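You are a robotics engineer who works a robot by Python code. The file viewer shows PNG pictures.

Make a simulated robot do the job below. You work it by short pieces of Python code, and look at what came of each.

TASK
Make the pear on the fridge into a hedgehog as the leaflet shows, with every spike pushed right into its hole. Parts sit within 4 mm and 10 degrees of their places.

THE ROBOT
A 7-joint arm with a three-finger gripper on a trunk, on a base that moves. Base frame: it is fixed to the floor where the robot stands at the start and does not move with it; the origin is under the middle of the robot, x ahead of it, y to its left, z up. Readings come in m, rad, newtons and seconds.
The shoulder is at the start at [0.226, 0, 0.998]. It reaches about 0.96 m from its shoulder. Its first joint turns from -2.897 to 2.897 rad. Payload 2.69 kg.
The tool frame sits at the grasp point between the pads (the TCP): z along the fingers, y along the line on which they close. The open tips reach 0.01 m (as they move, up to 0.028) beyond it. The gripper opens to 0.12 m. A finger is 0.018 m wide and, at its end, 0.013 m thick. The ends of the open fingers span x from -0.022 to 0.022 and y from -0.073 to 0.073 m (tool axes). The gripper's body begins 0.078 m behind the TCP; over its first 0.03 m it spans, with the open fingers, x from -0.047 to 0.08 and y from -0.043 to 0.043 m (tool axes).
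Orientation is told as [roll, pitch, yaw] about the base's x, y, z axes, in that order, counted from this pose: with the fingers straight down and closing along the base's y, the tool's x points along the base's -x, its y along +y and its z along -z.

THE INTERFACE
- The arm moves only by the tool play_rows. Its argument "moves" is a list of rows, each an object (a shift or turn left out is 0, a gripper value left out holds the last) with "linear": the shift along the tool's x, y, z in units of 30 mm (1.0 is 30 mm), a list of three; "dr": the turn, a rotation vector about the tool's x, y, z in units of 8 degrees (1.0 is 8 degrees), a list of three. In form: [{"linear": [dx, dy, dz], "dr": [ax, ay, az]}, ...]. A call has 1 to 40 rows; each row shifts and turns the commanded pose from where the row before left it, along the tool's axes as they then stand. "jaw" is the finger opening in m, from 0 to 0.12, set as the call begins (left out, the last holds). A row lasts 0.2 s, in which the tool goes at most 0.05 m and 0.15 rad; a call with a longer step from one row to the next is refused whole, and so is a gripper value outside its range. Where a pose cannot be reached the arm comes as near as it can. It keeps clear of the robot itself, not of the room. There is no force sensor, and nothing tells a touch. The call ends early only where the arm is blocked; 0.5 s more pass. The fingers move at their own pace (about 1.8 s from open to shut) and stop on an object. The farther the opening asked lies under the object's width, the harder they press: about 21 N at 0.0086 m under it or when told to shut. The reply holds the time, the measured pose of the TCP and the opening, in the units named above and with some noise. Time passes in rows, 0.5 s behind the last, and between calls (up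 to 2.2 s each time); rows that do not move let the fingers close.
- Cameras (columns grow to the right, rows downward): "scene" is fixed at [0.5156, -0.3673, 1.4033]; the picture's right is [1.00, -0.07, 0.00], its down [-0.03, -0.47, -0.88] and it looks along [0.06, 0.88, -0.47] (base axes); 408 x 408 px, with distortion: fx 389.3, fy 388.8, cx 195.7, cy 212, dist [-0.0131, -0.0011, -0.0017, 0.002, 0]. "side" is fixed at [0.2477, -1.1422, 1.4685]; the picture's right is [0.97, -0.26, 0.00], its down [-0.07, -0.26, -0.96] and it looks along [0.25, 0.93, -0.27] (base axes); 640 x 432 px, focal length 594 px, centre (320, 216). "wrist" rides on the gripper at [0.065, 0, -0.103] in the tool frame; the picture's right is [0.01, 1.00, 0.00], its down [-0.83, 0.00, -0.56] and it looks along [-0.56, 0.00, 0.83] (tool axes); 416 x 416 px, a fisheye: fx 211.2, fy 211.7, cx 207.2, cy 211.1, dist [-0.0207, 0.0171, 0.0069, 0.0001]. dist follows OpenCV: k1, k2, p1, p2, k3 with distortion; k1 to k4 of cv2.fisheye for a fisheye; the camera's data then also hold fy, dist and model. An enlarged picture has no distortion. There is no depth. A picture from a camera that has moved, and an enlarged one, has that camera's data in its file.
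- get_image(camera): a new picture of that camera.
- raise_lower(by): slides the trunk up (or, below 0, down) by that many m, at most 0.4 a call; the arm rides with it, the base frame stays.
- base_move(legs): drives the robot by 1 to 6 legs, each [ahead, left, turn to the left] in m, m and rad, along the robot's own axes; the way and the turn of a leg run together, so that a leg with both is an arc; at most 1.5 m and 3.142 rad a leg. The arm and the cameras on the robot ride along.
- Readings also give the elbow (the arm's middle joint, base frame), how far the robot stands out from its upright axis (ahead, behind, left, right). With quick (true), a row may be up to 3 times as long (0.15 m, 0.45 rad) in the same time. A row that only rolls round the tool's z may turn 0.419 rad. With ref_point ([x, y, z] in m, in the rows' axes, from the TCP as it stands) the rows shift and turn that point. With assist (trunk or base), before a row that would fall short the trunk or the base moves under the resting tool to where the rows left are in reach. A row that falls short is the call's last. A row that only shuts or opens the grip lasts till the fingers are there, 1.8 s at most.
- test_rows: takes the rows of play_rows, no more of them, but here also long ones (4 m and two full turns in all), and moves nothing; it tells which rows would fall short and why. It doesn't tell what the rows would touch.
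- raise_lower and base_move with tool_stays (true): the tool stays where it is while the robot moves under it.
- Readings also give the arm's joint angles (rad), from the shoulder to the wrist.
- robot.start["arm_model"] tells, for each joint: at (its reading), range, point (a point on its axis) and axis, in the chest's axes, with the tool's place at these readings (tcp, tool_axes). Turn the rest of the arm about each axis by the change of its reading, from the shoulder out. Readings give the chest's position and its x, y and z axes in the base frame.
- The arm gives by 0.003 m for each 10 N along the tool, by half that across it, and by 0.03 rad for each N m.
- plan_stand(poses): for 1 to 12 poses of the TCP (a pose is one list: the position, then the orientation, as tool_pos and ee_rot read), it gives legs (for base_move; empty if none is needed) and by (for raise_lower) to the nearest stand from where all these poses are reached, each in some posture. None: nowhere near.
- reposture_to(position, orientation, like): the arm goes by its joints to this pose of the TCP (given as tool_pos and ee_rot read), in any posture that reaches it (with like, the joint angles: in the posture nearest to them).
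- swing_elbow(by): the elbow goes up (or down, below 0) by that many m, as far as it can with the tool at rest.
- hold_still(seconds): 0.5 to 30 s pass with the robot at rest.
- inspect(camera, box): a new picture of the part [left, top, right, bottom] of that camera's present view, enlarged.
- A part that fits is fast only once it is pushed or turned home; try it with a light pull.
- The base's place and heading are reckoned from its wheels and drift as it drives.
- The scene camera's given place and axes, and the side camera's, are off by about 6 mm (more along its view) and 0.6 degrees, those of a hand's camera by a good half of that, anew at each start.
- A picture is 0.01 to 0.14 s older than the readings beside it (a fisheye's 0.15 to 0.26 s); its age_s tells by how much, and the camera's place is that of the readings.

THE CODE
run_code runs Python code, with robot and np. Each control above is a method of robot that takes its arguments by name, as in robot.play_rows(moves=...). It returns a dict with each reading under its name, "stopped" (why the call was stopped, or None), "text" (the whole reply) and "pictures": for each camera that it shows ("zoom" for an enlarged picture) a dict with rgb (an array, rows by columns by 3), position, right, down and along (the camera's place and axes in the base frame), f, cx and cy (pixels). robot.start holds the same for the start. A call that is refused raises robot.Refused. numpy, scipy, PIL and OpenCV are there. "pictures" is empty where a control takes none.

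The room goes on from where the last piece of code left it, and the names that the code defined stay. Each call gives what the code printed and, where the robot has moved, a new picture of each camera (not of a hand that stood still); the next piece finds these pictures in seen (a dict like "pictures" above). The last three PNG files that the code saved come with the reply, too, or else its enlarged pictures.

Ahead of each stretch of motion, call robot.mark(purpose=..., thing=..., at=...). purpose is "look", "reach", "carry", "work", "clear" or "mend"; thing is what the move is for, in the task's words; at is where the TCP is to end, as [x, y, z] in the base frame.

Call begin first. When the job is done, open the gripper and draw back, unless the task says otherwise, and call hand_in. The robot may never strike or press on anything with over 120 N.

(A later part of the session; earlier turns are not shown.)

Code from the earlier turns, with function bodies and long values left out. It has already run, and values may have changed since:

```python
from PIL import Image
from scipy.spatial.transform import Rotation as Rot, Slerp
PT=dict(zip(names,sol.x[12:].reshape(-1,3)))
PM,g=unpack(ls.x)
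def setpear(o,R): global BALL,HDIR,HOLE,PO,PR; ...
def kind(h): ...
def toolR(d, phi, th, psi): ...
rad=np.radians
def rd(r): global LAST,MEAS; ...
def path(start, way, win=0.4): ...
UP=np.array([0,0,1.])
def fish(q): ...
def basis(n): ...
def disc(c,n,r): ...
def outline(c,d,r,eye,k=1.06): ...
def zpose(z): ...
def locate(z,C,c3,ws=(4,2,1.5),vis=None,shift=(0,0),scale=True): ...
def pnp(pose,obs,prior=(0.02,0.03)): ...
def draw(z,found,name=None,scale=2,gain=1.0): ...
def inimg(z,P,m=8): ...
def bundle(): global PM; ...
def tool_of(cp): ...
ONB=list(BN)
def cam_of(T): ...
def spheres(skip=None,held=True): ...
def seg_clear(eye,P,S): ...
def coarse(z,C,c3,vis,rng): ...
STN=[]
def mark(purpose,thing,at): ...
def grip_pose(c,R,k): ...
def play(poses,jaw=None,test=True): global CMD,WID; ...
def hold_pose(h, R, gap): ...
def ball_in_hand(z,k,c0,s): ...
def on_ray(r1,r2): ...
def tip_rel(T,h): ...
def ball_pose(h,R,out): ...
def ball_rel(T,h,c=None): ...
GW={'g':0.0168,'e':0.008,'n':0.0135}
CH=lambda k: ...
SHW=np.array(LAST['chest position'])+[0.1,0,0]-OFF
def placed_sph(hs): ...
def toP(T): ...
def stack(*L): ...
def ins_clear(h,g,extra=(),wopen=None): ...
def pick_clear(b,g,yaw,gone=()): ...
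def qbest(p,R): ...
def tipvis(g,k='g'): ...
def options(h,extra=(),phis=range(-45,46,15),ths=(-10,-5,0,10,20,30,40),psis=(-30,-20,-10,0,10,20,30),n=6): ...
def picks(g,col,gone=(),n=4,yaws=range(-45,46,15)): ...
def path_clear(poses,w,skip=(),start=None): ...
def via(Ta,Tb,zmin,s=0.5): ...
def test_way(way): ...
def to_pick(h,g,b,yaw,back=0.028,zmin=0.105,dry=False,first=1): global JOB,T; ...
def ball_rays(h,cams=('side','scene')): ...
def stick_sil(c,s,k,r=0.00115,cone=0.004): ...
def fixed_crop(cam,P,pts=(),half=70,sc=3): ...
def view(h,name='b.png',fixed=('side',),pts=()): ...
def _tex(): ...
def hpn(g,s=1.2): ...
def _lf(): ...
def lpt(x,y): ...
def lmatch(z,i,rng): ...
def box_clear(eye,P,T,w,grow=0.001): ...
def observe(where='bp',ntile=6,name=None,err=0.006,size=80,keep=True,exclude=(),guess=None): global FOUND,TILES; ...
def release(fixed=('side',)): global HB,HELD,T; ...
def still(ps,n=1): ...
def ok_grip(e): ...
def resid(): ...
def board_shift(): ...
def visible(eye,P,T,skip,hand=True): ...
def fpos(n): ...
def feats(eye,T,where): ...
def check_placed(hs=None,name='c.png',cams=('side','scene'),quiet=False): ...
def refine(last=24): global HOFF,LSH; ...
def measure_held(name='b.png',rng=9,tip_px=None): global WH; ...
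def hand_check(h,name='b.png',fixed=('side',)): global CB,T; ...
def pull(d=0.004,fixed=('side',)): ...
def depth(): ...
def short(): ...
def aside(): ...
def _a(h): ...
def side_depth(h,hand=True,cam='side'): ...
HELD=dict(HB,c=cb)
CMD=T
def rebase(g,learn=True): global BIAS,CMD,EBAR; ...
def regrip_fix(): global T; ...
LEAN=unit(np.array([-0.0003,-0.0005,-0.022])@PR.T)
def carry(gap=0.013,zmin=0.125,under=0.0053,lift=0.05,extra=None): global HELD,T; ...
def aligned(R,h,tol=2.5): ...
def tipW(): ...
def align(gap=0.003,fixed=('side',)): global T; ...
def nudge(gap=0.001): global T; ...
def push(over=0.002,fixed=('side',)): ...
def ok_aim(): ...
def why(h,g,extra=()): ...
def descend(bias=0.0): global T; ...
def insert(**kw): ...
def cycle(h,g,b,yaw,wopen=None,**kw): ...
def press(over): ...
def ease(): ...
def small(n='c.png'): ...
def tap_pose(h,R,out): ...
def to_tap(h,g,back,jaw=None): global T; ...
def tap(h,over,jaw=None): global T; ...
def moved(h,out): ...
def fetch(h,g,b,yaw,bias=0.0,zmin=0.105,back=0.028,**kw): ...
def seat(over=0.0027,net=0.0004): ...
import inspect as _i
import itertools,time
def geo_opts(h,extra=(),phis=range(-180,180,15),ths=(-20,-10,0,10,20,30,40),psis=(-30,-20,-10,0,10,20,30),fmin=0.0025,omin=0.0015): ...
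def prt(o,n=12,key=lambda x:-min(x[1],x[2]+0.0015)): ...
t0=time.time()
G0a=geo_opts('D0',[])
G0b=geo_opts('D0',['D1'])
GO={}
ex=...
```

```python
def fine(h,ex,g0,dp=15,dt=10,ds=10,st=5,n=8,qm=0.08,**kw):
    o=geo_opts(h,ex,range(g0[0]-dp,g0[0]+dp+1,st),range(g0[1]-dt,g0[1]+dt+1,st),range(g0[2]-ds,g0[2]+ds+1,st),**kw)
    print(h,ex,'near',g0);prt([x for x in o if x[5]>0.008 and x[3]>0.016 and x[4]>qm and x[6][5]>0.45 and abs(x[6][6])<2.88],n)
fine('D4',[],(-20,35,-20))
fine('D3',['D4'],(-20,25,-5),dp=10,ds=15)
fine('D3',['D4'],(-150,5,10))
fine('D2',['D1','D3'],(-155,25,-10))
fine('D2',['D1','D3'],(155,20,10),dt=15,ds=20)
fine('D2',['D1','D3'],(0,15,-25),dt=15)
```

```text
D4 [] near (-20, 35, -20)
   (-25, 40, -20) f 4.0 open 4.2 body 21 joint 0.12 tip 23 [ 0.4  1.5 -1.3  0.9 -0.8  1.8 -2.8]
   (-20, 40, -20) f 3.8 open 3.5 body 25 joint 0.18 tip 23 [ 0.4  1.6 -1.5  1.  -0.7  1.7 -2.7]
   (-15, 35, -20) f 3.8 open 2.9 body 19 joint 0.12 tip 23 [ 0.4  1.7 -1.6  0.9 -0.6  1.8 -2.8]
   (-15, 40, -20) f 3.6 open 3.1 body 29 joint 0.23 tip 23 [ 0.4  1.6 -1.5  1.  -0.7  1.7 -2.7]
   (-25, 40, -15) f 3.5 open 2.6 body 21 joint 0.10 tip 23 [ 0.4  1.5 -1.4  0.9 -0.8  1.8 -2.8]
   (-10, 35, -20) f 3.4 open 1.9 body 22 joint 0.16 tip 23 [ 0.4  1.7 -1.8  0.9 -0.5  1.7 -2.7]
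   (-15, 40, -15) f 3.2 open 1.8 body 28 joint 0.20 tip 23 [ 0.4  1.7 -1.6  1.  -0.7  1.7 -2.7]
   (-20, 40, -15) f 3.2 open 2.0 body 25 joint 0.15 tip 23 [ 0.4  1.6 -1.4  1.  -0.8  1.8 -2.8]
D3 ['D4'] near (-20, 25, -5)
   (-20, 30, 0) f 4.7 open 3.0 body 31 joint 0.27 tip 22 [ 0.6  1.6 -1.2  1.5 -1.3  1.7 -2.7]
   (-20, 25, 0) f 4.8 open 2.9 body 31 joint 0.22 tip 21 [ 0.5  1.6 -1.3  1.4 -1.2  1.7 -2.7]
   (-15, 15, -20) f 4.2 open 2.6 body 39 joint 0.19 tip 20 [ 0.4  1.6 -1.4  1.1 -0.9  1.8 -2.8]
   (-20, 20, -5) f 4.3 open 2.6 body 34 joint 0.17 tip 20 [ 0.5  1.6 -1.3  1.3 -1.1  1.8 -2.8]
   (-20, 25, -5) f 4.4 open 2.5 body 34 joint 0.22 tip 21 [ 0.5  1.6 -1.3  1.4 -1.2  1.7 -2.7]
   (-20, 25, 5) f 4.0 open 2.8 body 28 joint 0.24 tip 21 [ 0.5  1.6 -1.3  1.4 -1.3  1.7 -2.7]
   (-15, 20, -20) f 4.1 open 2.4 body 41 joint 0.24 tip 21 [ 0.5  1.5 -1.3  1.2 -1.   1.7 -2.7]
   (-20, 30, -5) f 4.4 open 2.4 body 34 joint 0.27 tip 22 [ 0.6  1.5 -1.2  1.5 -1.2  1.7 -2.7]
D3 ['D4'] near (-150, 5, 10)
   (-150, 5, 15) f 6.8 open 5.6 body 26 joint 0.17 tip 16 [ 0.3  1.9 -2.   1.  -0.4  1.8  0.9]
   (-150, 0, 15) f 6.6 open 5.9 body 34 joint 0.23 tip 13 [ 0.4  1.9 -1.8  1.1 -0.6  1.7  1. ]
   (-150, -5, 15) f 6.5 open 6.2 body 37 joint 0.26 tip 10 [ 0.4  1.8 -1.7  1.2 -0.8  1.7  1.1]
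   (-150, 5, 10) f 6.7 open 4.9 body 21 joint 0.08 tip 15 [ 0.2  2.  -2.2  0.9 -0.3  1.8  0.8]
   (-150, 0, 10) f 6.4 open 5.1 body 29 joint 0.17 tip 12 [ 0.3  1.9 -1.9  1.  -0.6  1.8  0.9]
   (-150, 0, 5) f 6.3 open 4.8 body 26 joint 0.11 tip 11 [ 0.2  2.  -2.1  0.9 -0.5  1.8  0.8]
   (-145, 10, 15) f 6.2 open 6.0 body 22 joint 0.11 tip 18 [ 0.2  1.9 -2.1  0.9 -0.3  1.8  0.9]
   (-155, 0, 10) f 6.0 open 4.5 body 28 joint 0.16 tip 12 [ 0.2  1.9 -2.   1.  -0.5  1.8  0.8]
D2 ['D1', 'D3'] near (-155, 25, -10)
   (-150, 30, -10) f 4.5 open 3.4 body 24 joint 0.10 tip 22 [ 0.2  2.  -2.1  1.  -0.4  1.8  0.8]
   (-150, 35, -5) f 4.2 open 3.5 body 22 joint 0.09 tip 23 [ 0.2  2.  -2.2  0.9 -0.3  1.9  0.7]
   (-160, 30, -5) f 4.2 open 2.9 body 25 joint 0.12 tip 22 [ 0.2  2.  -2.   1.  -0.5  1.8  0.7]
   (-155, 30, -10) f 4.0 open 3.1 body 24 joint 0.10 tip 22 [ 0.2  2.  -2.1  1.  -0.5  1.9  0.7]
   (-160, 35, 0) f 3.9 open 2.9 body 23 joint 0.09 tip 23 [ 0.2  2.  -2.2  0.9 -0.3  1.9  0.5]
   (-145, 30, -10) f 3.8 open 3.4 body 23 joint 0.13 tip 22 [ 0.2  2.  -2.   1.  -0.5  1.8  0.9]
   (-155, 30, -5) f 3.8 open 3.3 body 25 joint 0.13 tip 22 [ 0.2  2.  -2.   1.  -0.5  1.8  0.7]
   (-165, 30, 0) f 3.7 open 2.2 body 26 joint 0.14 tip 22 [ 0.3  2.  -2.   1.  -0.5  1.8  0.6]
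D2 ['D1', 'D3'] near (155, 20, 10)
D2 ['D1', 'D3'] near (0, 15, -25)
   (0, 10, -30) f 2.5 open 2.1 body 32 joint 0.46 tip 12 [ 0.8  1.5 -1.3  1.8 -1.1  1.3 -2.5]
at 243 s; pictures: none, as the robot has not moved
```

```python
def plist(g,bs,gone=(),yaws=range(-60,241,15),fmin=0.004):
    print(g)
    for b in bs:
        o=[]
        for yaw in yaws:
            R=PR@toolR(UP,rad(yaw),*rad(g[1:]));p=PT['g'+b]-R@CH(kind(b));m,q=qbest(p,R);m=min(m,qbest(p+UP*0.06,R)[0]);f,bd=pick_clear(b,g,yaw,gone)
            if f>fmin and m>0.07 and bd>0.013: o.append('%d:%.0f/%.0f/%.2f/q%.1f'%(yaw,f*1e3,bd*1e3,m,q[6]))
        print('   ',b,' '.join(o))
PU=['10','12','23','31','33']
for g in [(-20,40,-20),(-20,30,0),(-150,0,15),(-120,20,-10),(135,20,10),(150,10,10),(-150,30,-10)]: plist(g,PU)
```

```text
75:6/35/0.12/q-0.7 210:8/18/0.13/q1.3 225:7/18/0.27/q1.7
    31 -45:8/36/0.29/q-2.7 -30:8/34/0.50/q-2.4 -15:8/31/0.43/q-2.0 0:8/32/0.38/q-1.8 15:8/25/0.30/q-1.5 30:8/25/0.24/q-1.3 45:8/17/0.20/q-1.1 60:7/18/0.15/q-0.9 75:7/23/0.13/q-0.8 90:8/27/0.11/q-0.7 225:8/15/0.19/q1.4 240:8/32/0.32/q1.8
    33 0:7/14/0.37/q-1.7 15:8/19/0.29/q-1.5 30:8/18/0.25/q-1.3 45:7/18/0.20/q-1.1 75:5/24/0.09/q-0.9
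(-150, 0, 15)
    10 -60:12/36/0.15/q-2.8 -45:12/28/0.20/q-2.6 -30:12/25/0.20/q-2.4 -15:12/28/0.16/q-2.1 0:12/30/0.16/q-1.9 15:12/28/0.14/q-1.7 30:12/25/0.14/q-1.5 45:12/28/0.14/q-1.3 60:12/36/0.15/q-1.0 75:12/44/0.19/q-0.8 90:12/39/0.21/q-0.5 105:12/39/0.24/q-0.3 120:12/45/0.27/q0.0 135:12/51/0.31/q0.3 150:12/51/0.35/q0.6 165:12/53/0.39/q0.9 180:12/55/0.40/q1.2 195:12/53/0.40/q1.5 210:12/51/0.40/q1.8 225:12/51/0.40/q2.1 240:12/51/0.38/q2.4
    12 -60:9/35/0.18/q-2.8 -45:5/35/0.21/q-2.6 -30:8/35/0.18/q-2.3 -15:12/30/0.17/q-2.1 0:11/24/0.15/q-1.9 15:11/20/0.15/q-1.7 30:12/20/0.14/q-1.5 45:12/21/0.14/q-1.3 60:12/21/0.16/q-1.0 75:12/20/0.17/q-0.8 90:10/21/0.20/q-0.5 105:12/26/0.23/q-0.2 120:12/32/0.28/q0.1 135:12/28/0.32/q0.4 150:12/25/0.35/q0.7 165:12/28/0.39/q0.9 180:12/30/0.40/q1.2 195:12/28/0.40/q1.6 210:8/25/0.40/q1.9 225:5/28/0.40/q2.2 240:8/36/0.36/q2.5
    23 -45:10/37/0.23/q-2.7 -30:12/40/0.20/q-2.5 -15:12/39/0.18/q-2.3 0:10/33/0.17/q-2.1 15:8/29/0.15/q-1.9 75:4/19/0.14/q-1.0 90:6/19/0.18/q-0.7 105:4/19/0.21/q-0.4 165:7/29/0.38/q0.9 180:10/24/0.39/q1.2 195:11/20/0.41/q1.5 210:12/20/0.40/q1.8 225:11/21/0.39/q2.1 240:6/21/0.38/q2.4
    31 -45:12/28/0.17/q-2.8 -30:12/25/0.20/q-2.6 -15:12/28/0.18/q-2.4 0:12/30/0.16/q-2.2 15:12/28/0.16/q-2.0 30:12/25/0.14/q-1.8 45:12/28/0.13/q-1.6 60:12/36/0.10/q-1.4 75:12/44/0.10/q-1.1 90:12/49/0.13/q-0.9 105:12/53/0.18/q-0.6 120:12/51/0.24/q-0.2 135:12/45/0.28/q0.1 150:12/43/0.31/q0.4 165:12/47/0.35/q0.7 180:12/51/0.39/q1.0 195:12/44/0.40/q1.3 210:12/39/0.41/q1.6 225:12/40/0.39/q1.9 240:12/44/0.39/q2.2
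    33 -15:7/29/0.20/q-2.4 0:10/33/0.10/q-2.3 120:5/36/0.10/q-0.3 135:10/28/0.19/q0.1 150:12/25/0.26/q0.4 165:12/28/0.33/q0.7 180:10/30/0.38/q1.0 195:8/28/0.40/q1.4
(-120, 20, -10)
    10 -45:11/51/0.31/q-2.7 -30:11/51/0.47/q-2.4 -15:12/51/0.47/q-2.0 0:11/51/0.42/q-1.7 15:11/45/0.37/q-1.4 30:11/37/0.31/q-1.1 45:11/31/0.26/q-0.9 60:11/30/0.21/q-0.6 75:11/33/0.16/q-0.4 90:11/33/0.14/q-0.2 105:11/37/0.13/q-0.0 120:11/35/0.10/q0.1 135:11/27/0.08/q0.3 150:11/25/0.10/q0.5 165:11/28/0.09/q0.7 180:11/33/0.11/q1.0 195:11/37/0.14/q1.2 210:11/40/0.18/q1.5 225:11/40/0.23/q1.7 240:11/46/0.28/q2.0
    12 -45:7/28/0.39/q-2.6 -30:11/25/0.47/q-2.3 -15:11/28/0.45/q-2.0 0:11/34/0.42/q-1.7 15:11/37/0.36/q-1.4 30:11/37/0.31/q-1.1 45:11/37/0.26/q-0.8 60:11/36/0.21/q-0.6 75:11/32/0.17/q-0.4 90:11/26/0.14/q-0.2 105:11/24/0.12/q-0.1 120:11/24/0.11/q0.1 135:11/24/0.10/q0.3 150:11/26/0.09/q0.5 165:11/28/0.09/q0.7 180:11/22/0.10/q0.9 195:11/18/0.13/q1.2 210:11/19/0.17/q1.5 225:11/24/0.23/q1.8 240:11/28/0.29/q2.1
    23 -45:10/23/0.30/q-2.7 -30:11/26/0.48/q-2.4 -15:11/28/0.46/q-2.0 0:11/22/0.41/q-1.7 15:8/17/0.36/q-1.5 30:5/19/0.31/q-1.2 75:6/32/0.20/q-0.5 90:7/36/0.15/q-0.4 105:5/32/0.14/q-0.2 225:8/18/0.13/q1.6
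    31 -60:11/43/0.10/q2.9 -45:11/45/0.14/q-2.9 -30:11/47/0.46/q-2.5 -15:11/43/0.46/q-2.2 0:11/43/0.44/q-1.9 15:11/38/0.40/q-1.6 30:11/37/0.35/q-1.3 45:11/31/0.29/q-1.1 60:11/30/0.24/q-0.8 75:11/33/0.20/q-0.6 90:11/33/0.18/q-0.5 105:11/35/0.14/q-0.3 120:11/33/0.14/q-0.2 135:11/27/0.09/q-0.0 240:12/33/0.17/q1.7
    33 -15:5/20/0.45/q-2.2 0:9/20/0.43/q-1.9 15:11/23/0.39/q-1.6 30:11/21/0.33/q-1.3 45:8/18/0.28/q-1.1 90:6/23/0.19/q-0.5 105:5/26/0.11/q-0.4
(135, 20, 10)
    10 -60:7/45/0.17/q-2.8 -45:7/44/0.39/q-2.5 -30:7/39/0.34/q-2.2 -15:7/37/0.28/q-1.9 0:7/34/0.24/q-1.7 15:7/28/0.20/q-1.5 30:7/21/0.16/q-1.2 45:7/17/0.13/q-1.1 60:7/23/0.10/q-0.9 75:7/29/0.10/q-0.7 90:7/35/0.09/q-0.5 105:7/32/0.09/q-0.3 120:7/33/0.10/q-0.1 135:7/39/0.12/q0.1 150:7/40/0.15/q0.4 165:7/45/0.21/q0.7 180:7/46/0.26/q1.0 195:8/48/0.32/q1.2 210:8/49/0.37/q1.6 225:8/39/0.43/q1.9 240:8/31/0.46/q2.2
    12 -60:7/34/0.25/q-2.7 -45:6/33/0.36/q-2.4 -30:7/32/0.31/q-2.1 -15:7/28/0.26/q-1.9 0:7/27/0.22/q-1.7 15:7/31/0.18/q-1.4 30:7/30/0.15/q-1.2 45:7/27/0.13/q-1.1 60:7/23/0.11/q-0.9 75:7/17/0.09/q-0.7 105:7/14/0.08/q-0.3 120:7/19/0.09/q-0.1 135:7/23/0.11/q0.1 150:7/30/0.15/q0.4 165:7/33/0.20/q0.7 180:7/31/0.26/q1.0 195:7/29/0.32/q1.3 210:7/21/0.39/q1.6 225:7/18/0.45/q1.9 240:7/23/0.46/q2.3
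    23 -60:5/19/0.17/q-2.8 -45:7/23/0.39/q-2.5 -30:7/30/0.34/q-2.2 -15:7/33/0.29/q-2.0 0:7/31/0.24/q-1.8 15:7/31/0.19/q-1.6 75:5/26/0.11/q-0.9 165:5/17/0.08/q0.5 180:7/21/0.19/q0.8 195:7/25/0.28/q1.2 210:7/27/0.36/q1.5 225:7/27/0.42/q1.9 240:6/22/0.46/q2.2
    31 -45:7/38/0.31/q-2.6 -30:7/32/0.36/q-2.4 -15:7/33/0.31/q-2.1 0:7/28/0.27/q-1.9 15:7/25/0.23/q-1.7 30:7/21/0.19/q-1.5 45:7/17/0.16/q-1.3 60:7/23/0.14/q-1.1 75:7/29/0.12/q-1.0 180:7/16/0.12/q0.6 195:7/19/0.22/q1.0 210:7/28/0.32/q1.4 225:7/40/0.40/q1.7 240:7/45/0.44/q2.0
    33 -15:5/17/0.32/q-2.1 0:7/21/0.27/q-1.9 15:7/27/0.22/q-1.7 30:7/27/0.20/q-1.5 45:7/28/0.17/q-1.4 195:7/20/0.10/q1.0
(150, 10, 10)
    10 -60:10/45/0.15/q-2.8 -45:10/38/0.30/q-2.5 -30:10/34/0.28/q-2.3 -15:10/35/0.25/q-2.0 0:10/34/0.21/q-1.8 15:10/30/0.20/q-1.6 30:10/25/0.17/q-1.3 45:10/24/0.16/q-1.1 60:10/30/0.15/q-0.9 75:10/37/0.14/q-0.7 90:10/40/0.15/q-0.5 105:10/37/0.17/q-0.2 120:10/40/0.18/q0.0 135:10/45/0.22/q0.3 150:10/45/0.24/q0.5 165:10/47/0.27/q0.8 180:10/51/0.30/q1.1 195:11/52/0.35/q1.4 210:12/53/0.38/q1.7 225:12/54/0.40/q2.0 240:12/53/0.40/q2.3
    12 -60:8/38/0.20/q-2.8 -45:5/38/0.30/q-2.5 -30:9/36/0.26/q-2.2 -15:10/33/0.25/q-2.0 0:10/33/0.21/q-1.8 15:10/29/0.19/q-1.5 30:10/27/0.18/q-1.3 45:10/26/0.15/q-1.1 60:10/24/0.15/q-0.9 75:10/20/0.15/q-0.7 90:10/18/0.16/q-0.5 105:10/22/0.17/q-0.2 120:10/26/0.18/q0.0 135:10/30/0.21/q0.3 150:10/34/0.24/q0.6 165:11/35/0.28/q0.9 180:10/34/0.31/q1.1 195:10/30/0.35/q1.4 210:10/25/0.39/q1.7 225:8/24/0.39/q2.0 240:10/30/0.40/q2.3
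    23 -60:5/26/0.10/q-2.9 -45:10/30/0.30/q-2.6 -30:10/36/0.28/q-2.3 -15:10/40/0.26/q-2.1 0:10/37/0.23/q-1.9 15:7/36/0.20/q-1.7 75:5/25/0.15/q-0.9 90:7/23/0.15/q-0.7 105:5/21/0.15/q-0.4 165:7/23/0.25/q0.7 180:10/27/0.31/q1.0 195:10/28/0.35/q1.3 210:10/27/0.37/q1.6 225:10/26/0.39/q1.9 240:6/24/0.39/q2.2
    31 -45:10/38/0.23/q-2.7 -30:10/34/0.30/q-2.5 -15:10/35/0.26/q-2.2 0:10/32/0.23/q-2.0 15:10/30/0.21/q-1.8 30:10/25/0.19/q-1.6 45:10/24/0.17/q-1.4 60:10/30/0.15/q-1.2 75:10/37/0.15/q-1.0 90:11/42/0.14/q-0.8 105:11/49/0.12/q-0.6 120:12/47/0.13/q-0.3 135:13/35/0.15/q-0.0 150:12/30/0.20/q0.3 165:11/29/0.23/q0.6 180:11/35/0.28/q0.9 195:10/40/0.31/q1.2 210:10/46/0.35/q1.5 225:10/47/0.39/q1.8 240:10/49/0.39/q2.1
    33 -15:7/23/0.27/q-2.2 0:10/27/0.24/q-2.0 15:10/33/0.22/q-1.8 30:10/33/0.19/q-1.6 45:10/32/0.12/q-1.5 165:11/30/0.11/q0.5 180:10/34/0.19/q0.9 195:7/30/0.26/q1.2
(-150, 30, -10)
    10 -45:10/45/0.33/q-2.7 -30:10/45/0.49/q-2.3 -15:10/45/0.45/q-1.9 0:10/45/0.44/q-1.6 15:10/43/0.34/q-1.3 30:10/32/0.28/q-1.0 45:10/24/0.22/q-0.8 60:9/22/0.16/q-0.6 75:9/25/0.11/q-0.4 90:10/26/0.08/q-0.2 195:9/39/0.08/q1.0 210:9/35/0.15/q1.3 225:9/38/0.24/q1.6 240:9/28/0.33/q1.9
    12 -60:5/29/0.07/q-2.9 -45:7/21/0.43/q-2.6 -30:10/21/0.56/q-2.2 -15:10/26/0.50/q-1.9 0:9/32/0.41/q-1.6 15:10/30/0.33/q-1.3 30:10/29/0.27/q-1.0 45:10/31/0.19/q-0.8 60:10/32/0.14/q-0.6 75:10/29/0.12/q-0.4 90:9/21/0.08/q-0.3 210:10/16/0.15/q1.3 225:10/24/0.25/q1.7 240:10/22/0.35/q2.0
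    23 -45:9/16/0.36/q-2.6 -30:9/19/0.55/q-2.3 -15:10/21/0.49/q-1.9 0:9/16/0.44/q-1.6 30:8/16/0.29/q-1.1 45:5/23/0.23/q-0.9 60:5/29/0.17/q-0.7 75:6/36/0.14/q-0.6 90:7/36/0.12/q-0.4 105:6/31/0.07/q-0.4
    31 -60:10/36/0.10/q2.8 -45:10/37/0.18/q-2.8 -30:10/41/0.53/q-2.4 -15:10/36/0.54/q-2.1 0:10/37/0.47/q-1.8 15:10/31/0.39/q-1.5 30:10/30/0.33/q-1.2 45:10/24/0.25/q-1.0 60:9/22/0.21/q-0.8 75:9/25/0.15/q-0.6 90:10/26/0.13/q-0.5 105:10/30/0.12/q-0.4 240:10/22/0.14/q1.6
    33 0:6/13/0.45/q-1.7 15:10/18/0.39/q-1.4 30:10/15/0.31/q-1.2 45:5/13/0.26/q-1.0 90:6/23/0.13/q-0.6
at 243 s; pictures: none, as the robot has not moved
```

```python
for g in [(-20,40,-20),(-20,30,0)]: plist(g,PU,yaws=range(-60,46,10),fmin=0.003)
```

```text
(-20, 40, -20)
    10 -50:6/24/0.10/q2.9 -40:6/34/0.34/q-2.7 -30:6/38/0.40/q-2.3 -20:6/38/0.33/q-1.9 -10:6/38/0.29/q-1.6 0:6/37/0.27/q-1.4 10:6/35/0.28/q-1.2 20:6/33/0.31/q-1.0 30:6/33/0.32/q-0.9 40:6/28/0.24/q-0.7
    12 -60:5/20/0.11/q2.8 -50:6/14/0.19/q-2.8 -20:6/15/0.40/q-1.8 -10:6/21/0.37/q-1.5 0:6/25/0.37/q-1.3 10:7/26/0.39/q-1.2 20:6/25/0.36/q-1.0 30:6/23/0.28/q-0.8 40:6/22/0.21/q-0.7
    23 -20:7/15/0.57/q-2.0
    31 -60:6/15/0.24/q2.7 -40:6/27/0.21/q-2.8 -30:6/33/0.52/q-2.5 -20:6/32/0.62/q-2.2 -10:6/32/0.58/q-1.9 0:6/27/0.56/q-1.6 10:6/21/0.54/q-1.4 20:6/17/0.44/q-1.2 30:6/21/0.38/q-1.1 40:6/24/0.31/q-0.9
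    33 
(-20, 30, 0)
    10 -60:8/43/0.09/q-2.9 -50:8/43/0.32/q-2.7 -40:7/43/0.48/q-2.4 -30:7/43/0.46/q-2.2 -20:8/43/0.44/q-2.0 -10:8/43/0.39/q-1.8 0:7/43/0.33/q-1.6 10:7/38/0.27/q-1.4 20:8/32/0.23/q-1.2 30:7/25/0.21/q-1.1 40:8/19/0.17/q-0.9
    12 -60:6/31/0.18/q-2.8 -50:5/28/0.41/q-2.6 -40:7/27/0.50/q-2.3 -30:8/28/0.46/q-2.1 -20:8/31/0.42/q-1.9 -10:8/28/0.37/q-1.7 0:8/26/0.33/q-1.5 10:8/26/0.28/q-1.4 20:8/27/0.22/q-1.2 30:8/28/0.18/q-1.1 40:8/30/0.16/q-0.9
    23 -60:5/13/0.11/q-2.9 -50:7/14/0.35/q-2.6 -40:8/17/0.52/q-2.4 -30:8/22/0.49/q-2.2 -20:7/24/0.44/q-2.0 -10:8/22/0.38/q-1.8 0:8/20/0.33/q-1.6 10:8/19/0.28/q-1.5 20:8/21/0.25/q-1.3 30:6/24/0.21/q-1.2
    31 -50:8/34/0.17/q-2.8 -40:8/38/0.40/q-2.6 -30:8/34/0.50/q-2.4 -20:8/31/0.47/q-2.2 -10:8/32/0.43/q-2.0 0:8/32/0.38/q-1.8 10:8/27/0.33/q-1.6 20:8/24/0.28/q-1.4 30:8/25/0.24/q-1.3 40:8/19/0.20/q-1.1
    33 0:7/14/0.37/q-1.7 10:8/18/0.33/q-1.6 20:8/19/0.29/q-1.4 30:8/18/0.25/q-1.3 40:8/18/0.22/q-1.2
at 243 s; pictures: none, as the robot has not moved
```

```python
cycle('D4',(-20,40,-20),'31',-25)
```

```text
clearances [ 3.8  3.5 25.1] [ 5.9 33. ]
way: fingers 7.6 body 22.4
t=247.4 rows 20 meas-cmd mm [ 0.5 -1.2  2.7] deg [ 0.28 -0.1   0.03] w 0.0229 q [ 0.42  1.55 -1.39  1.96 -1.78  1.   -2.32] chest 1.0325 
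seen 6+3l rms 0.72 worst l73 1.1 sd [0.08 0.24 0.18] | off cmd [ 0.14 -3.14 -0.76] deg [ 0.11 -0.34 -0.38] | base-model [11.2  2.9 -2.7]
side off nominal: 
scene off nominal: A3 [-0.1  0.2] B4 [0.2 0.3] B3 [0.2 0.1]
t=249.3 rows 9 meas-cmd mm [ 2.  -0.6  2.9] deg [0.23 0.07 0.22] w 0.0229 q [ 0.39  1.53 -1.42  1.91 -1.81  0.98 -2.32] chest 1.0325 
seen 6+2l rms 1.25 worst l86 3.1 sd [0.07 0.25 0.17] | off cmd [ 0.39 -1.12  0.41] deg [ 0.19 -0.05 -0.22] | base-model [10.2  1.4 -3.6]
berry in hand [-0.67  0.02 23.2 ]
way: fingers 21.6 body 24.6 spike 2.7
Traceback (most recent call last):
  File "code100", line 1, in <module>
    cycle('D4',(-20,40,-20),'31',-25)
    ~~~~~^^^^^^^^^^^^^^^^^^^^^^^^^^^^
  File "code70", line 4, in cycle
    fetch(h,g,b,yaw,**kw);im=Image.open('b.png');im.resize((346,346),Image.LANCZOS).save('a.png')
    ~~~~~^^^^^^^^^^^^^^^^
  File "code80", line 8, in fetch
    ok_grip(e);carry(**kw)
               ~~~~~^^^^^^
  File "code62", line 27, in carry
    if not(cl[12:,0].min()>2 and cl[:,1].min()>8 and cl[14:,2].min()>4): ONB.append(b);HELD=None;raise RuntimeError('way too tight '+str(cl.round(0).tolist()))
                                                                                                 ^^^^^^^^^^^^^^^^^^^^^^^^^^^^^^^^^^^^^^^^^^^^^^^^^^^^^^^^^^^^^^
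RuntimeError: way too tight [[8.0, 33.0, 6.0], [8.0, 33.0, 6.0], [8.0, 33.0, 6.0], [8.0, 33.0, 6.0], [8.0, 33.0, 6.0], [8.0, 33.0, 6.0], [9.0, 34.0, 6.0], [10.0, 34.0, 6.0], [12.0, 36.0, 6.0], [15.0, 38.0, 6.0], [22.0, 42.0, 7.0], [28.0, 46.0, 12.0], [37.0, 53.0, 20.0], [47.0, 60.0, 29.0], [54.0, 68.0, 37.0], [62.0, 70.0, 45.0], [65.0, 66.0, 49.0], [70.0, 66.0, 54.0], [77.0, 68.0, 58.0], [78.0, 70.0, 65.0], [71.0, 66.0, 73.0], [65.0, 65.0, 67.0], [58.0, 65.0, 61.0], [52.0, 68.0, 52.0], [45.0, 63.0, 41.0], [41.0, 60.0, 32.0], [38.0, 57.0, 22.0], [28.0, 58.0, 17.0], [22.0, 55.0, 14.0], [23.0, 44.0, 3.0], [26.0, 36.0, 3.0], [27.0, 27.0, 12.0], [28.0, 26.0, 16.0], [28.0, 25.0, 20.0], [26.0, 26.0, 17.0], [24.0, 27.0, 14.0], [23.0, 28.0, 13.0], [22.0, 28.0, 12.0], [22.0, 28.0, 12.0], [22.0, 28.0, 12.0], [22.0, 28.0, 12.0], [22.0, 28.0, 12.0], [22.0, 28.0, 12.0], [22.0, 28.0, 12.0]]
at 249 s; pictures: scene, wrist, side, 1248_zoom.png, 1249_zoom.png, 1250_zoom.png
```

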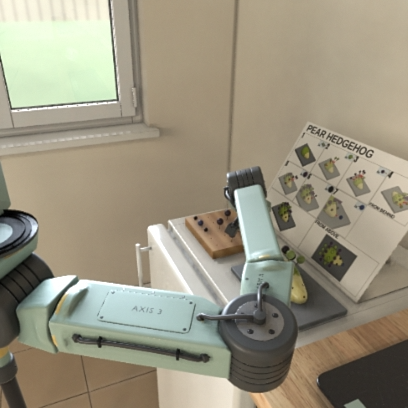

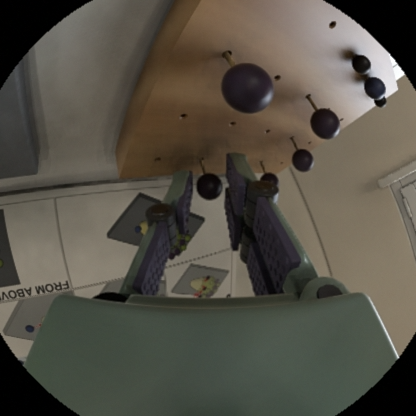

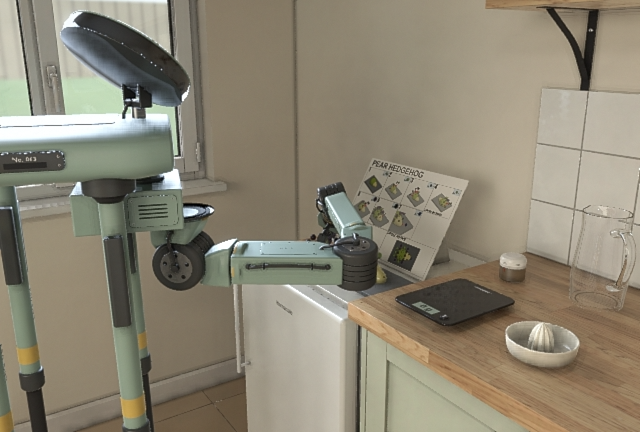

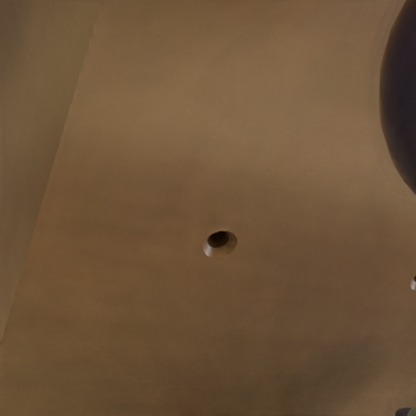

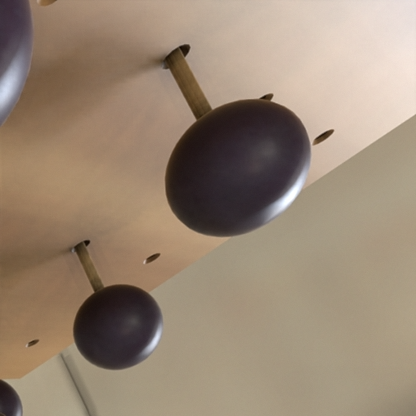

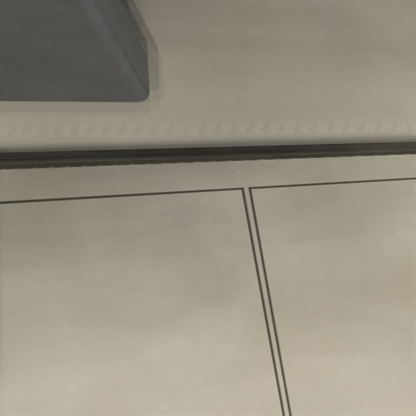

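```python
print([ (k,v) for k,v in LAST.items() if 'elbow' in k], SHW)
def try_carry(gap=0.013,zmin=0.125,lift=0.05,extra=None,up=0.0):
    global HELD
    k,h,b=JOB['k'],JOB['h'],JOB['b'];cg=CH(k);s0=JOB['Rp'].T@LEAN
    HELD=dict(k=k,b=b,c=cg,cg=cg,s=s0,s0=s0);ONB.remove(b)
    try:
        Ri=JOB['Ri'];R=JOB['Rp'];p0=PT['g'+b]-R@CH(k)
        P=(hold_pose(h,Ri,gap),Ri);Q=(P[0]+HDIR[h]*0.016+UP*up,Ri);U=(p0+UP*lift,R)
        way=[(p0+UP*0.016,R,0.04),U+(0.15,)]+[via(U,Q,zmin,s)+(0.22,) for s in(extra or(0.55,))]+[Q+(0.18,),P+(0.05,)]
        ps=[(p0,R)]*3+still(path((p0,R),way));cl=path_clear(ps,GW[k],start=(p0,R))
        print('rows',len(ps),'fingers %.1f body %.1f spike %.1f'%(cl[12:,0].min(),cl[:,1].min(),cl[14:,2].min()))
    finally: ONB.append(b);HELD=None
for kw in [dict(),dict(extra=(0.75,)),dict(extra=(0.8,),zmin=0.13),dict(extra=(0.5,0.9),zmin=0.12),dict(extra=(0.7,),up=0.012),dict(extra=(0.55,),up=0.015)]:
    print(kw,end=' ');try_carry(**kw)
```

```text
[('elbow', [0.6226, -0.0176, 1.0244])] [0.2688 0.081  1.036 ]
{} rows 22 fingers 21.0 body 21.8 spike 2.6
{'extra': (0.75,)} rows 23 fingers 22.0 body 21.8 spike 11.1
{'extra': (0.8,), 'zmin': 0.13} rows 23 fingers 22.0 body 21.9 spike 11.5
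{'extra': (0.5, 0.9), 'zmin': 0.12} rows 23 fingers 22.0 body 22.1 spike 11.5
{'extra': (0.7,), 'up': 0.012} rows 23 fingers 22.0 body 24.6 spike 11.5
{'extra': (0.55,), 'up': 0.015} rows 23 fingers 22.0 body 25.1 spike 11.2
at 249 s; pictures: none, as the robot has not moved
```

```python
carry(extra=(0.78,));im=Image.open('b.png');im.resize((346,346),Image.LANCZOS).save('a.png')
print(LAST['elbow'])
insert()
```

```text
way: fingers 22.5 body 24.7 spike 11.5
t=254.5 rows 23 meas-cmd mm [0.8 2.5 2.3] deg [0.23 0.03 0.5 ] w 0.0174 q [ 0.3   1.5  -1.23  0.77 -0.97  1.9  -2.77] chest 1.0326 
held: berry [-0.65  0.31 23.02] by grip [-0.7  0.3 23.2] by size [-0.4  0.3 22.4] w 0.0174 stick turned deg [1.3 2.1] score 9.5
seen 21+11l rms 1.85 worst g10 7.9 sd [0.09 0.09 0.14] | off cmd [-0.05  4.58 -1.86] deg [-0.09 -0.12  0.85] | base-model [ 7.2  1.1 -2. ]
D4 point: out 16.18, aside (tool x,y) [-1.9  -0.75] angle 2.4
[0.6346, 0.0116, 1.021]
t=256.4 rows 9 meas-cmd mm [1.1 0.2 2.7] deg [ 0.27  0.09 -0.03] w 0.0174 q [ 0.34  1.48 -1.23  0.87 -0.96  1.87 -2.73] chest 1.0326 
seen 20+18l rms 1.74 worst g10 8.2 sd [0.08 0.09 0.13] | off cmd [0.77 1.63 0.1 ] deg [-0.05 -0.02  0.37] | base-model [ 7.7  1.9 -3.5]
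D4 point: out 4.62, aside (tool x,y) [-0.29 -0.82] angle 2.4
t=258.9 rows 12 meas-cmd mm [0.9 1.6 3. ] deg [ 0.55 -0.03 -0.4 ] w 0.0174 q [ 0.41  1.44 -1.23  1.02 -0.97  1.82 -2.67] chest 1.0326 
seen 18+12l rms 1.70 worst g10 5.5 sd [0.07 0.1  0.13] | off cmd [ 0.59  2.72 -0.04] deg [ 0.23 -0.12 -0.  ] | base-model [ 8.3  2.2 -3.1]
in hand [-0.51  0.37 23.16] was [-0.65  0.31 23.02]
D4 berry: out of place -0.43, aside (tool x,y) [-1.37 -1.12]
arm short of its aim by 2.4
t=260.0 rows 5 meas-cmd mm [-0.  -0.4  1.8] deg [-0.09 -0.06 -0.01] w 0.0174 q [ 0.4   1.44 -1.23  1.   -0.96  1.83 -2.68] chest 1.0326 
seen 18+11l rms 1.67 worst g10 6.2 sd [0.08 0.1  0.14] | off cmd [-0.36  0.51 -1.15] deg [-0.4  -0.07  0.3 ] | base-model [ 8.2  2.1 -3.1]
in hand [-0.41  0.36 23.26] was [-0.65  0.31 23.02]
D4 berry: out of place -0.35, aside (tool x,y) [-1.43 -0.78]
arm short of its aim by -0.2
t=261.0 rows 3 meas-cmd mm [-0.9 -0.2  2.4] deg [ 0.07  0.51 -0.07] w 0.0219 q [ 0.4   1.44 -1.23  1.   -0.96  1.83 -2.68] chest 1.0326 
seen 19+19l rms 1.59 worst g10 6.1 sd [0.07 0.1  0.13] | off cmd [-1.16  1.86  0.04] deg [-0.19  0.39  0.34] | base-model [ 7.1  2.  -3.6]
hand sprang out 1.52 mm, aside [-0.05  1.14] | berry if on axis: out of place -0.13, miss 0.14 moved in picture [0.55 0.74 0.27]
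at 261 s; pictures: scene, wrist, side, a.png, c.png
```

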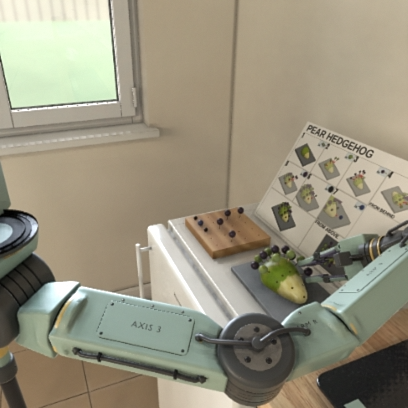

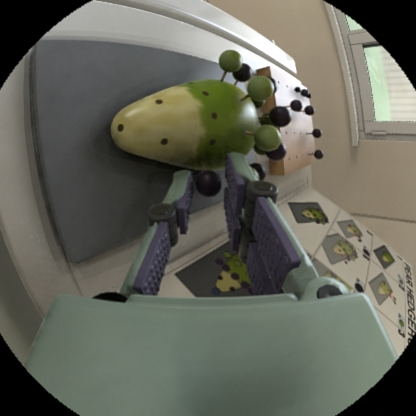

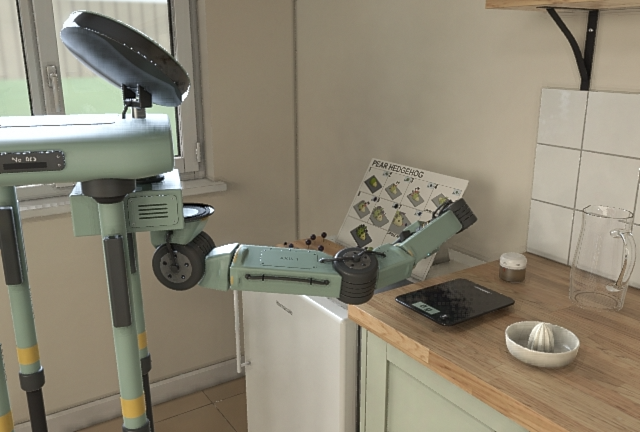

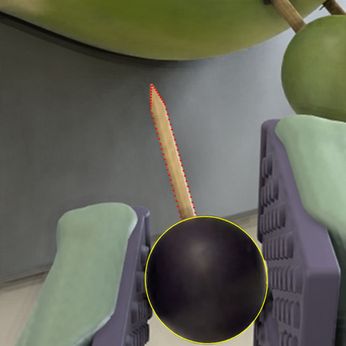

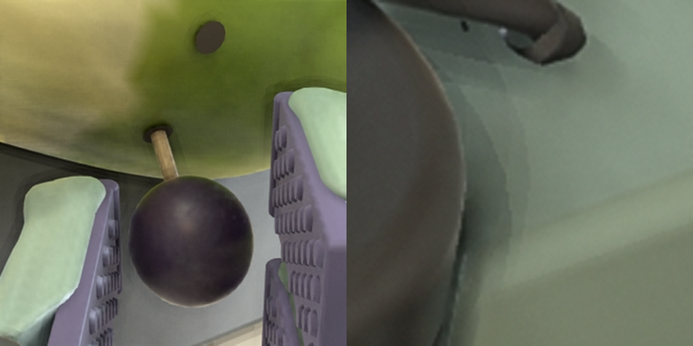

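```python
s=STN[-1];p,R=s['cp']
for n,xy,sg in s['obs']:
    q=(fpos(n)-p)@R;r=(q[:2]/q[2]-xy);print(n,'res/sg',(r/sg).round(1),'mm',(r*q[2]*1000).round(2),'dist %.0f'%(np.linalg.norm(q)*1000))
check_placed(name='c.png')
```

```text
g02 res/sg [ 0.6 -2.1] mm [ 0.14 -0.47] dist 401
g03 res/sg [-1.2 -0. ] mm [-0.28 -0.  ] dist 433
g04 res/sg [0.5 0.5] mm [0.14 0.14] dist 465
g10 res/sg [ 0.2 -6.1] mm [ 0.04 -1.3 ] dist 325
g12 res/sg [-0.7 -4.8] mm [-0.13 -0.91] dist 389
g23 res/sg [-0.6 -2. ] mm [-0.13 -0.42] dist 418
g33 res/sg [-0.8 -2.8] mm [-0.17 -0.56] dist 418
pA0 res/sg [-0.8 -0.1] mm [-0.15 -0.02] dist 175
pA1 res/sg [-0.9  0.2] mm [-0.19  0.05] dist 155
pA2 res/sg [-0.9 -0.6] mm [-0.2  -0.14] dist 150
pB0 res/sg [-0.8  1.6] mm [-0.2   0.39] dist 206
pB2 res/sg [-0.8  0.2] mm [-0.19  0.03] dist 181
pB3 res/sg [-0.1  0.2] mm [-0.03  0.04] dist 183
D1 res/sg [0.4 0.4] mm [0.03 0.03] dist 148
D2 res/sg [0.2 0.3] mm [0.02 0.02] dist 141
D3 res/sg [0.9 0.3] mm [0.08 0.03] dist 143
E0 res/sg [ 0.3 -0.4] mm [ 0.03 -0.04] dist 135
E1 res/sg [0.3 0. ] mm [0.02 0.  ] dist 131
N res/sg [ 0.5 -0.4] mm [ 0.04 -0.04] dist 129
l14 res/sg [-0.4  0.5] mm [-0.25  0.28] dist 461
l22 res/sg [-0.   0.6] mm [-0.01  0.31] dist 406
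l30 res/sg [0.1 0.3] mm [0.05 0.14] dist 394
l37 res/sg [0.4 0.5] mm [0.17 0.22] dist 489
l43 res/sg [0.2 0.5] mm [0.08 0.24] dist 473
l44 res/sg [0.6 0.2] mm [0.23 0.08] dist 424
l46 res/sg [0.2 0.2] mm [0.07 0.1 ] dist 396
l47 res/sg [-0.   0.7] mm [-0.02  0.36] dist 420
l50 res/sg [-0.3  0.7] mm [-0.18  0.4 ] dist 413
l57 res/sg [0.1 0.4] mm [0.06 0.19] dist 412
l61 res/sg [-0.2  0.4] mm [-0.09  0.23] dist 423
l63 res/sg [-0.2  0.8] mm [-0.11  0.42] dist 454
l64 res/sg [0.1 0.3] mm [0.03 0.12] dist 431
l70 res/sg [-0.3  0.7] mm [-0.18  0.37] dist 380
l72 res/sg [0.2 0.3] mm [0.11 0.13] dist 455
l73 res/sg [-0.1  0.7] mm [-0.04  0.37] dist 439
l90 res/sg [0.1 0.3] mm [0.06 0.17] dist 485
l92 res/sg [-0.3  0.8] mm [-0.17  0.44] dist 454
l94 res/sg [-0.5  0.9] mm [-0.3   0.53] dist 457
side off nominal: 
scene off nominal: A1 [ 0.1 -0.1] A0 [-0.   0.1] B4 [0.1 0.3] B3 [0.1 0.1] B2 [ 0.2 -0.1] B0 [0.1 0.4] C0 [-0.1  0.3] C1 [-0.1  0. ] D4 [0.  0.2]
at 261 s; pictures: c.png
```

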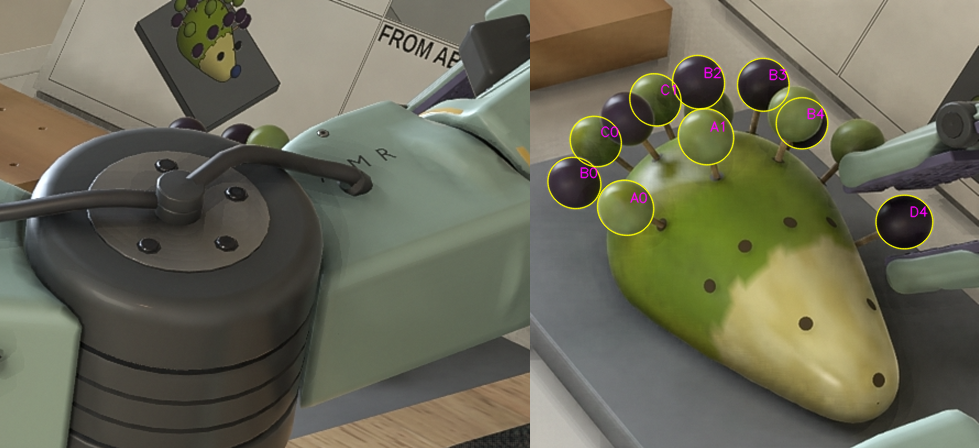

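```python
SRC_OBS=_i.getsource(observe).replace(".get(n[0],0.00007)*z['f']/D",".get(n[0],0.00007)*z['f']/D+(0.001*z['f']/D if n[0] in 'gh' and D>0.27 else 0)")
exec(SRC_OBS)
def carry_cl(gap=0.013,zmin=0.125,lift=0.05,extra=None):
    global HELD
    k,h,b=JOB['k'],JOB['h'],JOB['b'];cg=CH(k);s0=JOB['Rp'].T@LEAN
    HELD=dict(k=k,b=b,c=cg,cg=cg,s=s0,s0=s0);ONB.remove(b)
    try:
        Ri=JOB['Ri'];R=JOB['Rp'];p0=PT['g'+b]-R@CH(k)
        P=(hold_pose(h,Ri,gap),Ri);Q=(P[0]+HDIR[h]*0.016,Ri);U=(p0+UP*lift,R)
        way=[(p0+UP*0.016,R,0.04),U+(0.15,)]+[via(U,Q,zmin,s)+(0.22,) for s in(extra or(0.55,))]+[Q+(0.18,),P+(0.05,)]
        ps=[(p0,R)]*3+still(path((p0,R),way));cl=path_clear(ps,GW[k],start=(p0,R))
        return len(ps),cl[12:,0].min().round(1),cl[:,1].min().round(1),cl[14:,2].min().round(1)
    finally: ONB.append(b);HELD=None
def dry(h,g,b,yaw,zmin=0.105,back=0.028,exs=((0.55,),(0.7,),(0.8,)),cz=0.125):
    print(h,g,b,yaw,'clearances',(np.array(ins_clear(h,g))*1000).round(1),(np.array(pick_clear(b,g,yaw))*1000).round(1))
    try: to_pick(h,g,b,yaw,first=0,dry=True,zmin=zmin,back=back)
    except RuntimeError as e: print('  ',str(e)[:400])
    print('  turns',np.degrees(Rot.from_matrix(JOB['Rp'].T@CMD[1]).magnitude()).round(),np.degrees(Rot.from_matrix(JOB['Rp'].T@JOB['Ri']).magnitude()).round())
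    for e in exs: print('  carry',e,carry_cl(extra=e,zmin=cz))
dry('D3',(-150,0,15),'12',80)
dry('D3',(-20,30,0),'23',-30)
```

```text
D3 (-150, 0, 15) 12 80 clearances [ 6.7  5.9 33.9] [11.5 19.5]
way: fingers -5.7 body 32.5
  turns 97.0 132.0
  carry (0.55,) (32, np.float64(20.6), np.float64(20.7), np.float64(-2.9))
  carry (0.7,) (32, np.float64(24.6), np.float64(20.7), np.float64(1.1))
  carry (0.8,) (32, np.float64(24.6), np.float64(20.7), np.float64(6.6))
D3 (-20, 30, 0) 23 -30 clearances [ 4.7  3.  31.1] [ 7.5 21.8]
way: fingers 1.7 body 30.1
  turns 68.0 35.0
  carry (0.55,) (22, np.float64(16.8), np.float64(20.0), np.float64(2.8))
  carry (0.7,) (21, np.float64(16.8), np.float64(20.0), np.float64(3.4))
  carry (0.8,) (21, np.float64(16.8), np.float64(20.0), np.float64(6.5))
at 261 s; pictures: scene, wrist, side
```

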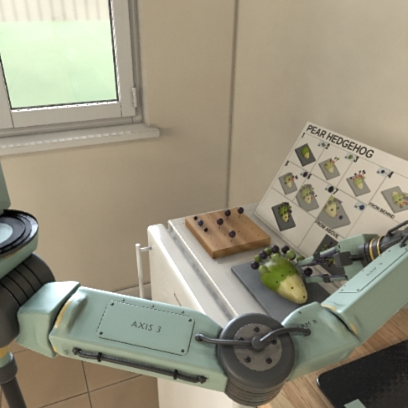

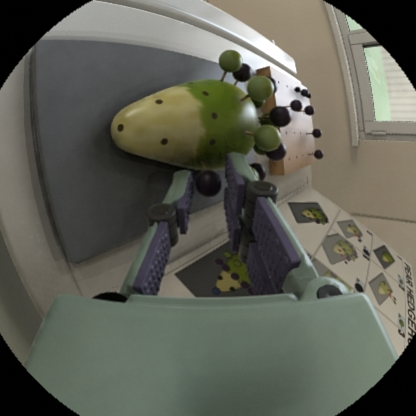

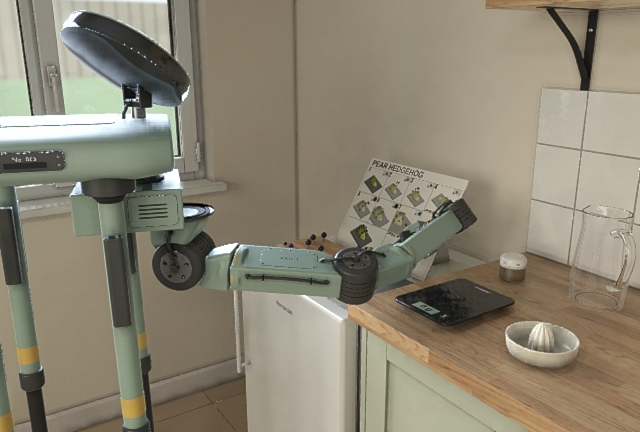

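```python
SRC_TP=_i.getsource(to_pick).replace("dry=False,first=1)","dry=False,first=1,s=None)").replace("V=via(A,B,zmin,0.4)","V=via(A,B,zmin,s or VIA_S[0])").replace("print('way: fingers',","print('way: rows',len(ps),'fingers after leaving',cl[10:-10,0].min().round(1),'fingers',")
VIA_S=[0.4];exec(SRC_TP)
for s,zm in [(0.15,0.10),(0.2,0.105),(0.1,0.10),(0.2,0.12)]:
    VIA_S[0]=s;print(s,zm);to_pick('D3',(-150,0,15),'12',80,first=0,dry=True,zmin=zm)
for e,cz in [((0.85,),0.125),((0.8,),0.135),((0.85,),0.135),((0.5,0.88),0.125)]: print(e,cz,carry_cl(extra=e,zmin=cz))
```

```text
0.15 0.1
way: rows 23 fingers after leaving 6.4 fingers 5.6 body 32.5
0.2 0.105
way: rows 23 fingers after leaving 10.1 fingers 5.5 body 32.5
0.1 0.1
way: rows 23 fingers after leaving 5.5 fingers 5.5 body 31.6
0.2 0.12
way: rows 23 fingers after leaving 17.5 fingers 5.7 body 32.5
(0.85,) 0.125 (32, np.float64(24.6), np.float64(20.7), np.float64(10.4))
(0.8,) 0.135 (32, np.float64(24.6), np.float64(20.7), np.float64(10.6))
(0.85,) 0.135 (32, np.float64(24.6), np.float64(20.7), np.float64(11.6))
(0.5, 0.88) 0.125 (32, np.float64(24.6), np.float64(20.7), np.float64(11.6))
at 261 s; pictures: scene, wrist, side
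```

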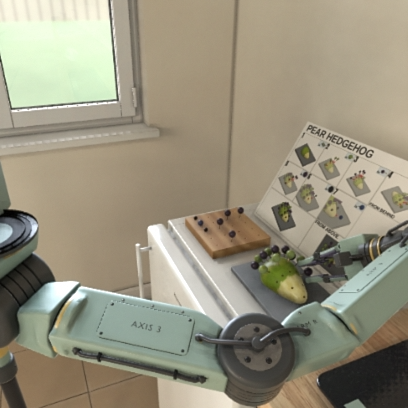

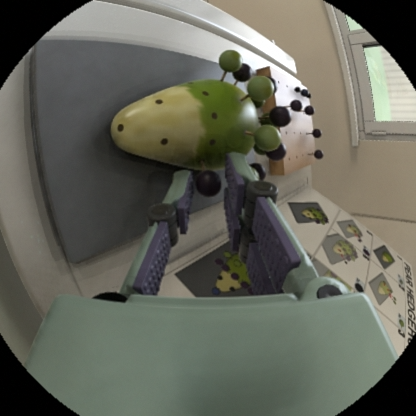

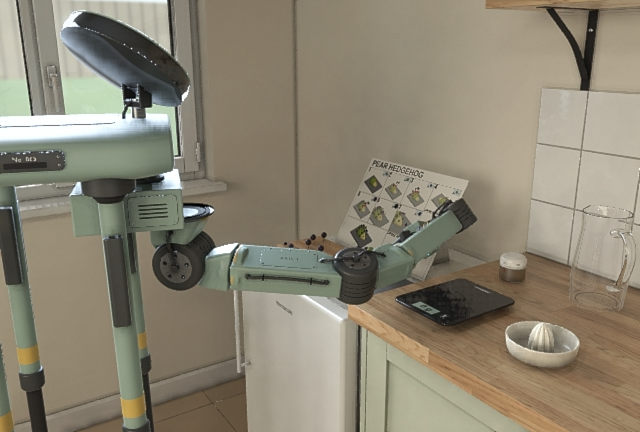

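```python
VIA_S[0]=0.2
fetch('D3',(-150,0,15),'12',80,zmin=0.12,extra=(0.5,0.88));print(LAST['elbow'])
```

```text
way: rows 23 fingers after leaving 17.5 fingers 5.2 body 32.1
t=265.7 rows 23 meas-cmd mm [1.6 2.7 1.8] deg [ 0.37  0.12 -0.51] w 0.0219 q [-0.25  1.92 -1.74  1.11 -0.99  1.75 -0.71] chest 1.0294 
seen 13+0l rms 1.00 worst g10 1.7 sd [0.15 0.12 0.17] | off cmd [-0.46  2.18  0.72] deg [ 0.19 -0.11 -1.09] | base-model [10.3  1.1 -5. ]
side off nominal: A1 [ 0.  -0.2] A0 [-0.  -0.1] A2 [-0.1  0. ] A3 [-0.1 -0. ] B4 [0.1 0.2] B3 [ 0.2 -0.1] B0 [0.1 0.2] B1 [ 0.1 -0.1] D4 [-0.   0.2]
scene off nominal: A1 [ 0.2 -0.1] A0 [-0.   0.1] A3 [-0.1  0.2] B4 [0.1 0.3] B3 [0.1 0.1] B2 [ 0.2 -0.1] B0 [0.1 0.5] C0 [-0.   0.3] C1 [-0.1  0.1] D4 [-0.   0.2]
t=267.6 rows 9 meas-cmd mm [0.1 1.4 2.1] deg [0.28 0.17 0.03] w 0.0219 q [-0.23  1.9  -1.74  1.17 -1.    1.71 -0.68] chest 1.0294 
seen 12+0l rms 0.94 worst g10 1.5 sd [0.09 0.07 0.15] | off cmd [-0.33  1.21 -0.09] deg [ 0.16  0.06 -0.5 ] | base-model [ 9.4  2.5 -3.9]
berry in hand [-0.12 -0.82 22.43]
way: fingers 24.3 body 20.6 spike 11.6
t=274.6 rows 32 meas-cmd mm [0.4 2.5 1.1] deg [0.13 0.05 0.31] w 0.0166 q [ 0.23  1.93 -1.96  0.86 -0.49  1.82  0.87] chest 1.0318 
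held: berry [-0.26  0.4  22.25] by grip [-0.3  0.4 22.3] by size [-0.1  0.4 21.9] w 0.0166 stick turned deg [ 0.2 -2.3] score 9.1
seen 11+4l rms 0.41 worst g10 0.8 sd [0.15 0.14 0.15] | off cmd [-1.53  4.83 -2.38] deg [0.18 0.06 0.47] | base-model [ 7.5  0.1 -2.7]
D3 point: out 13.27, aside (tool x,y) [ 4.21 -4.87] angle 2.2
[0.6216, 0.0389, 1.1463]
at 275 s; pictures: scene, wrist, side, b.png
```

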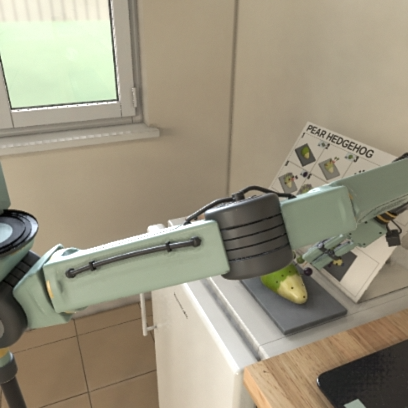

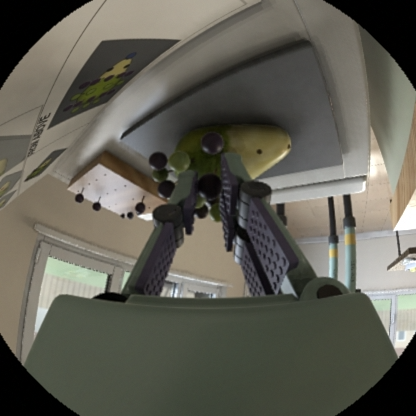

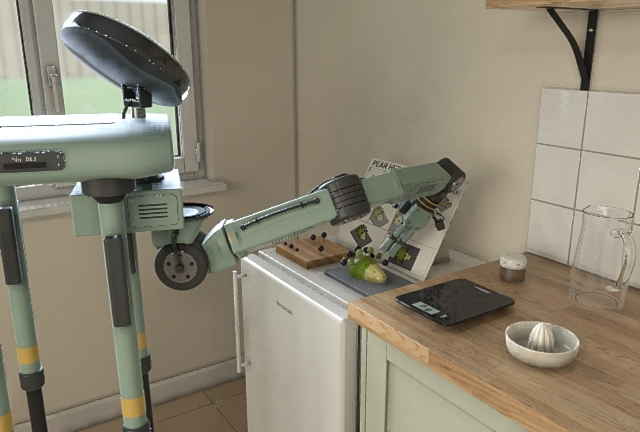

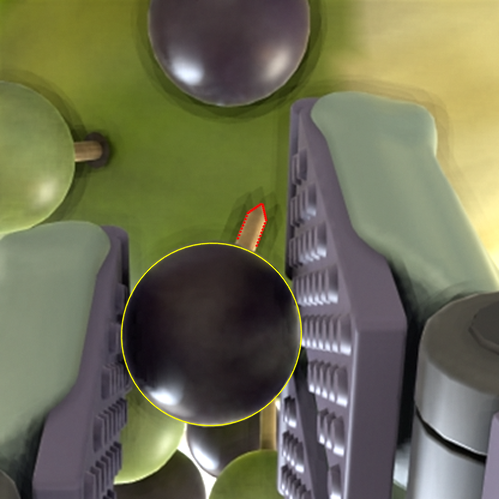

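```python
align();print(aside())
```

```text
t=276.3 rows 8 meas-cmd mm [ 0.2 -1.3  3.2] deg [0.04 0.02 0.08] w 0.0166 q [ 0.27  1.94 -1.96  0.94 -0.49  1.78  0.89] chest 1.0318 
seen 13+6l rms 0.39 worst g10 1.0 sd [0.16 0.11 0.12] | off cmd [0.02 1.69 0.84] deg [0.12 0.03 0.23] | base-model [ 6.4  1.6 -3.8]
D3 point: out 4.55, aside (tool x,y) [ 0.81 -0.71] angle 2.2
(np.float64(0.004548920392798132), np.float64(0.0010906445956442696))
at 276 s; pictures: scene, wrist, side, b.png
```

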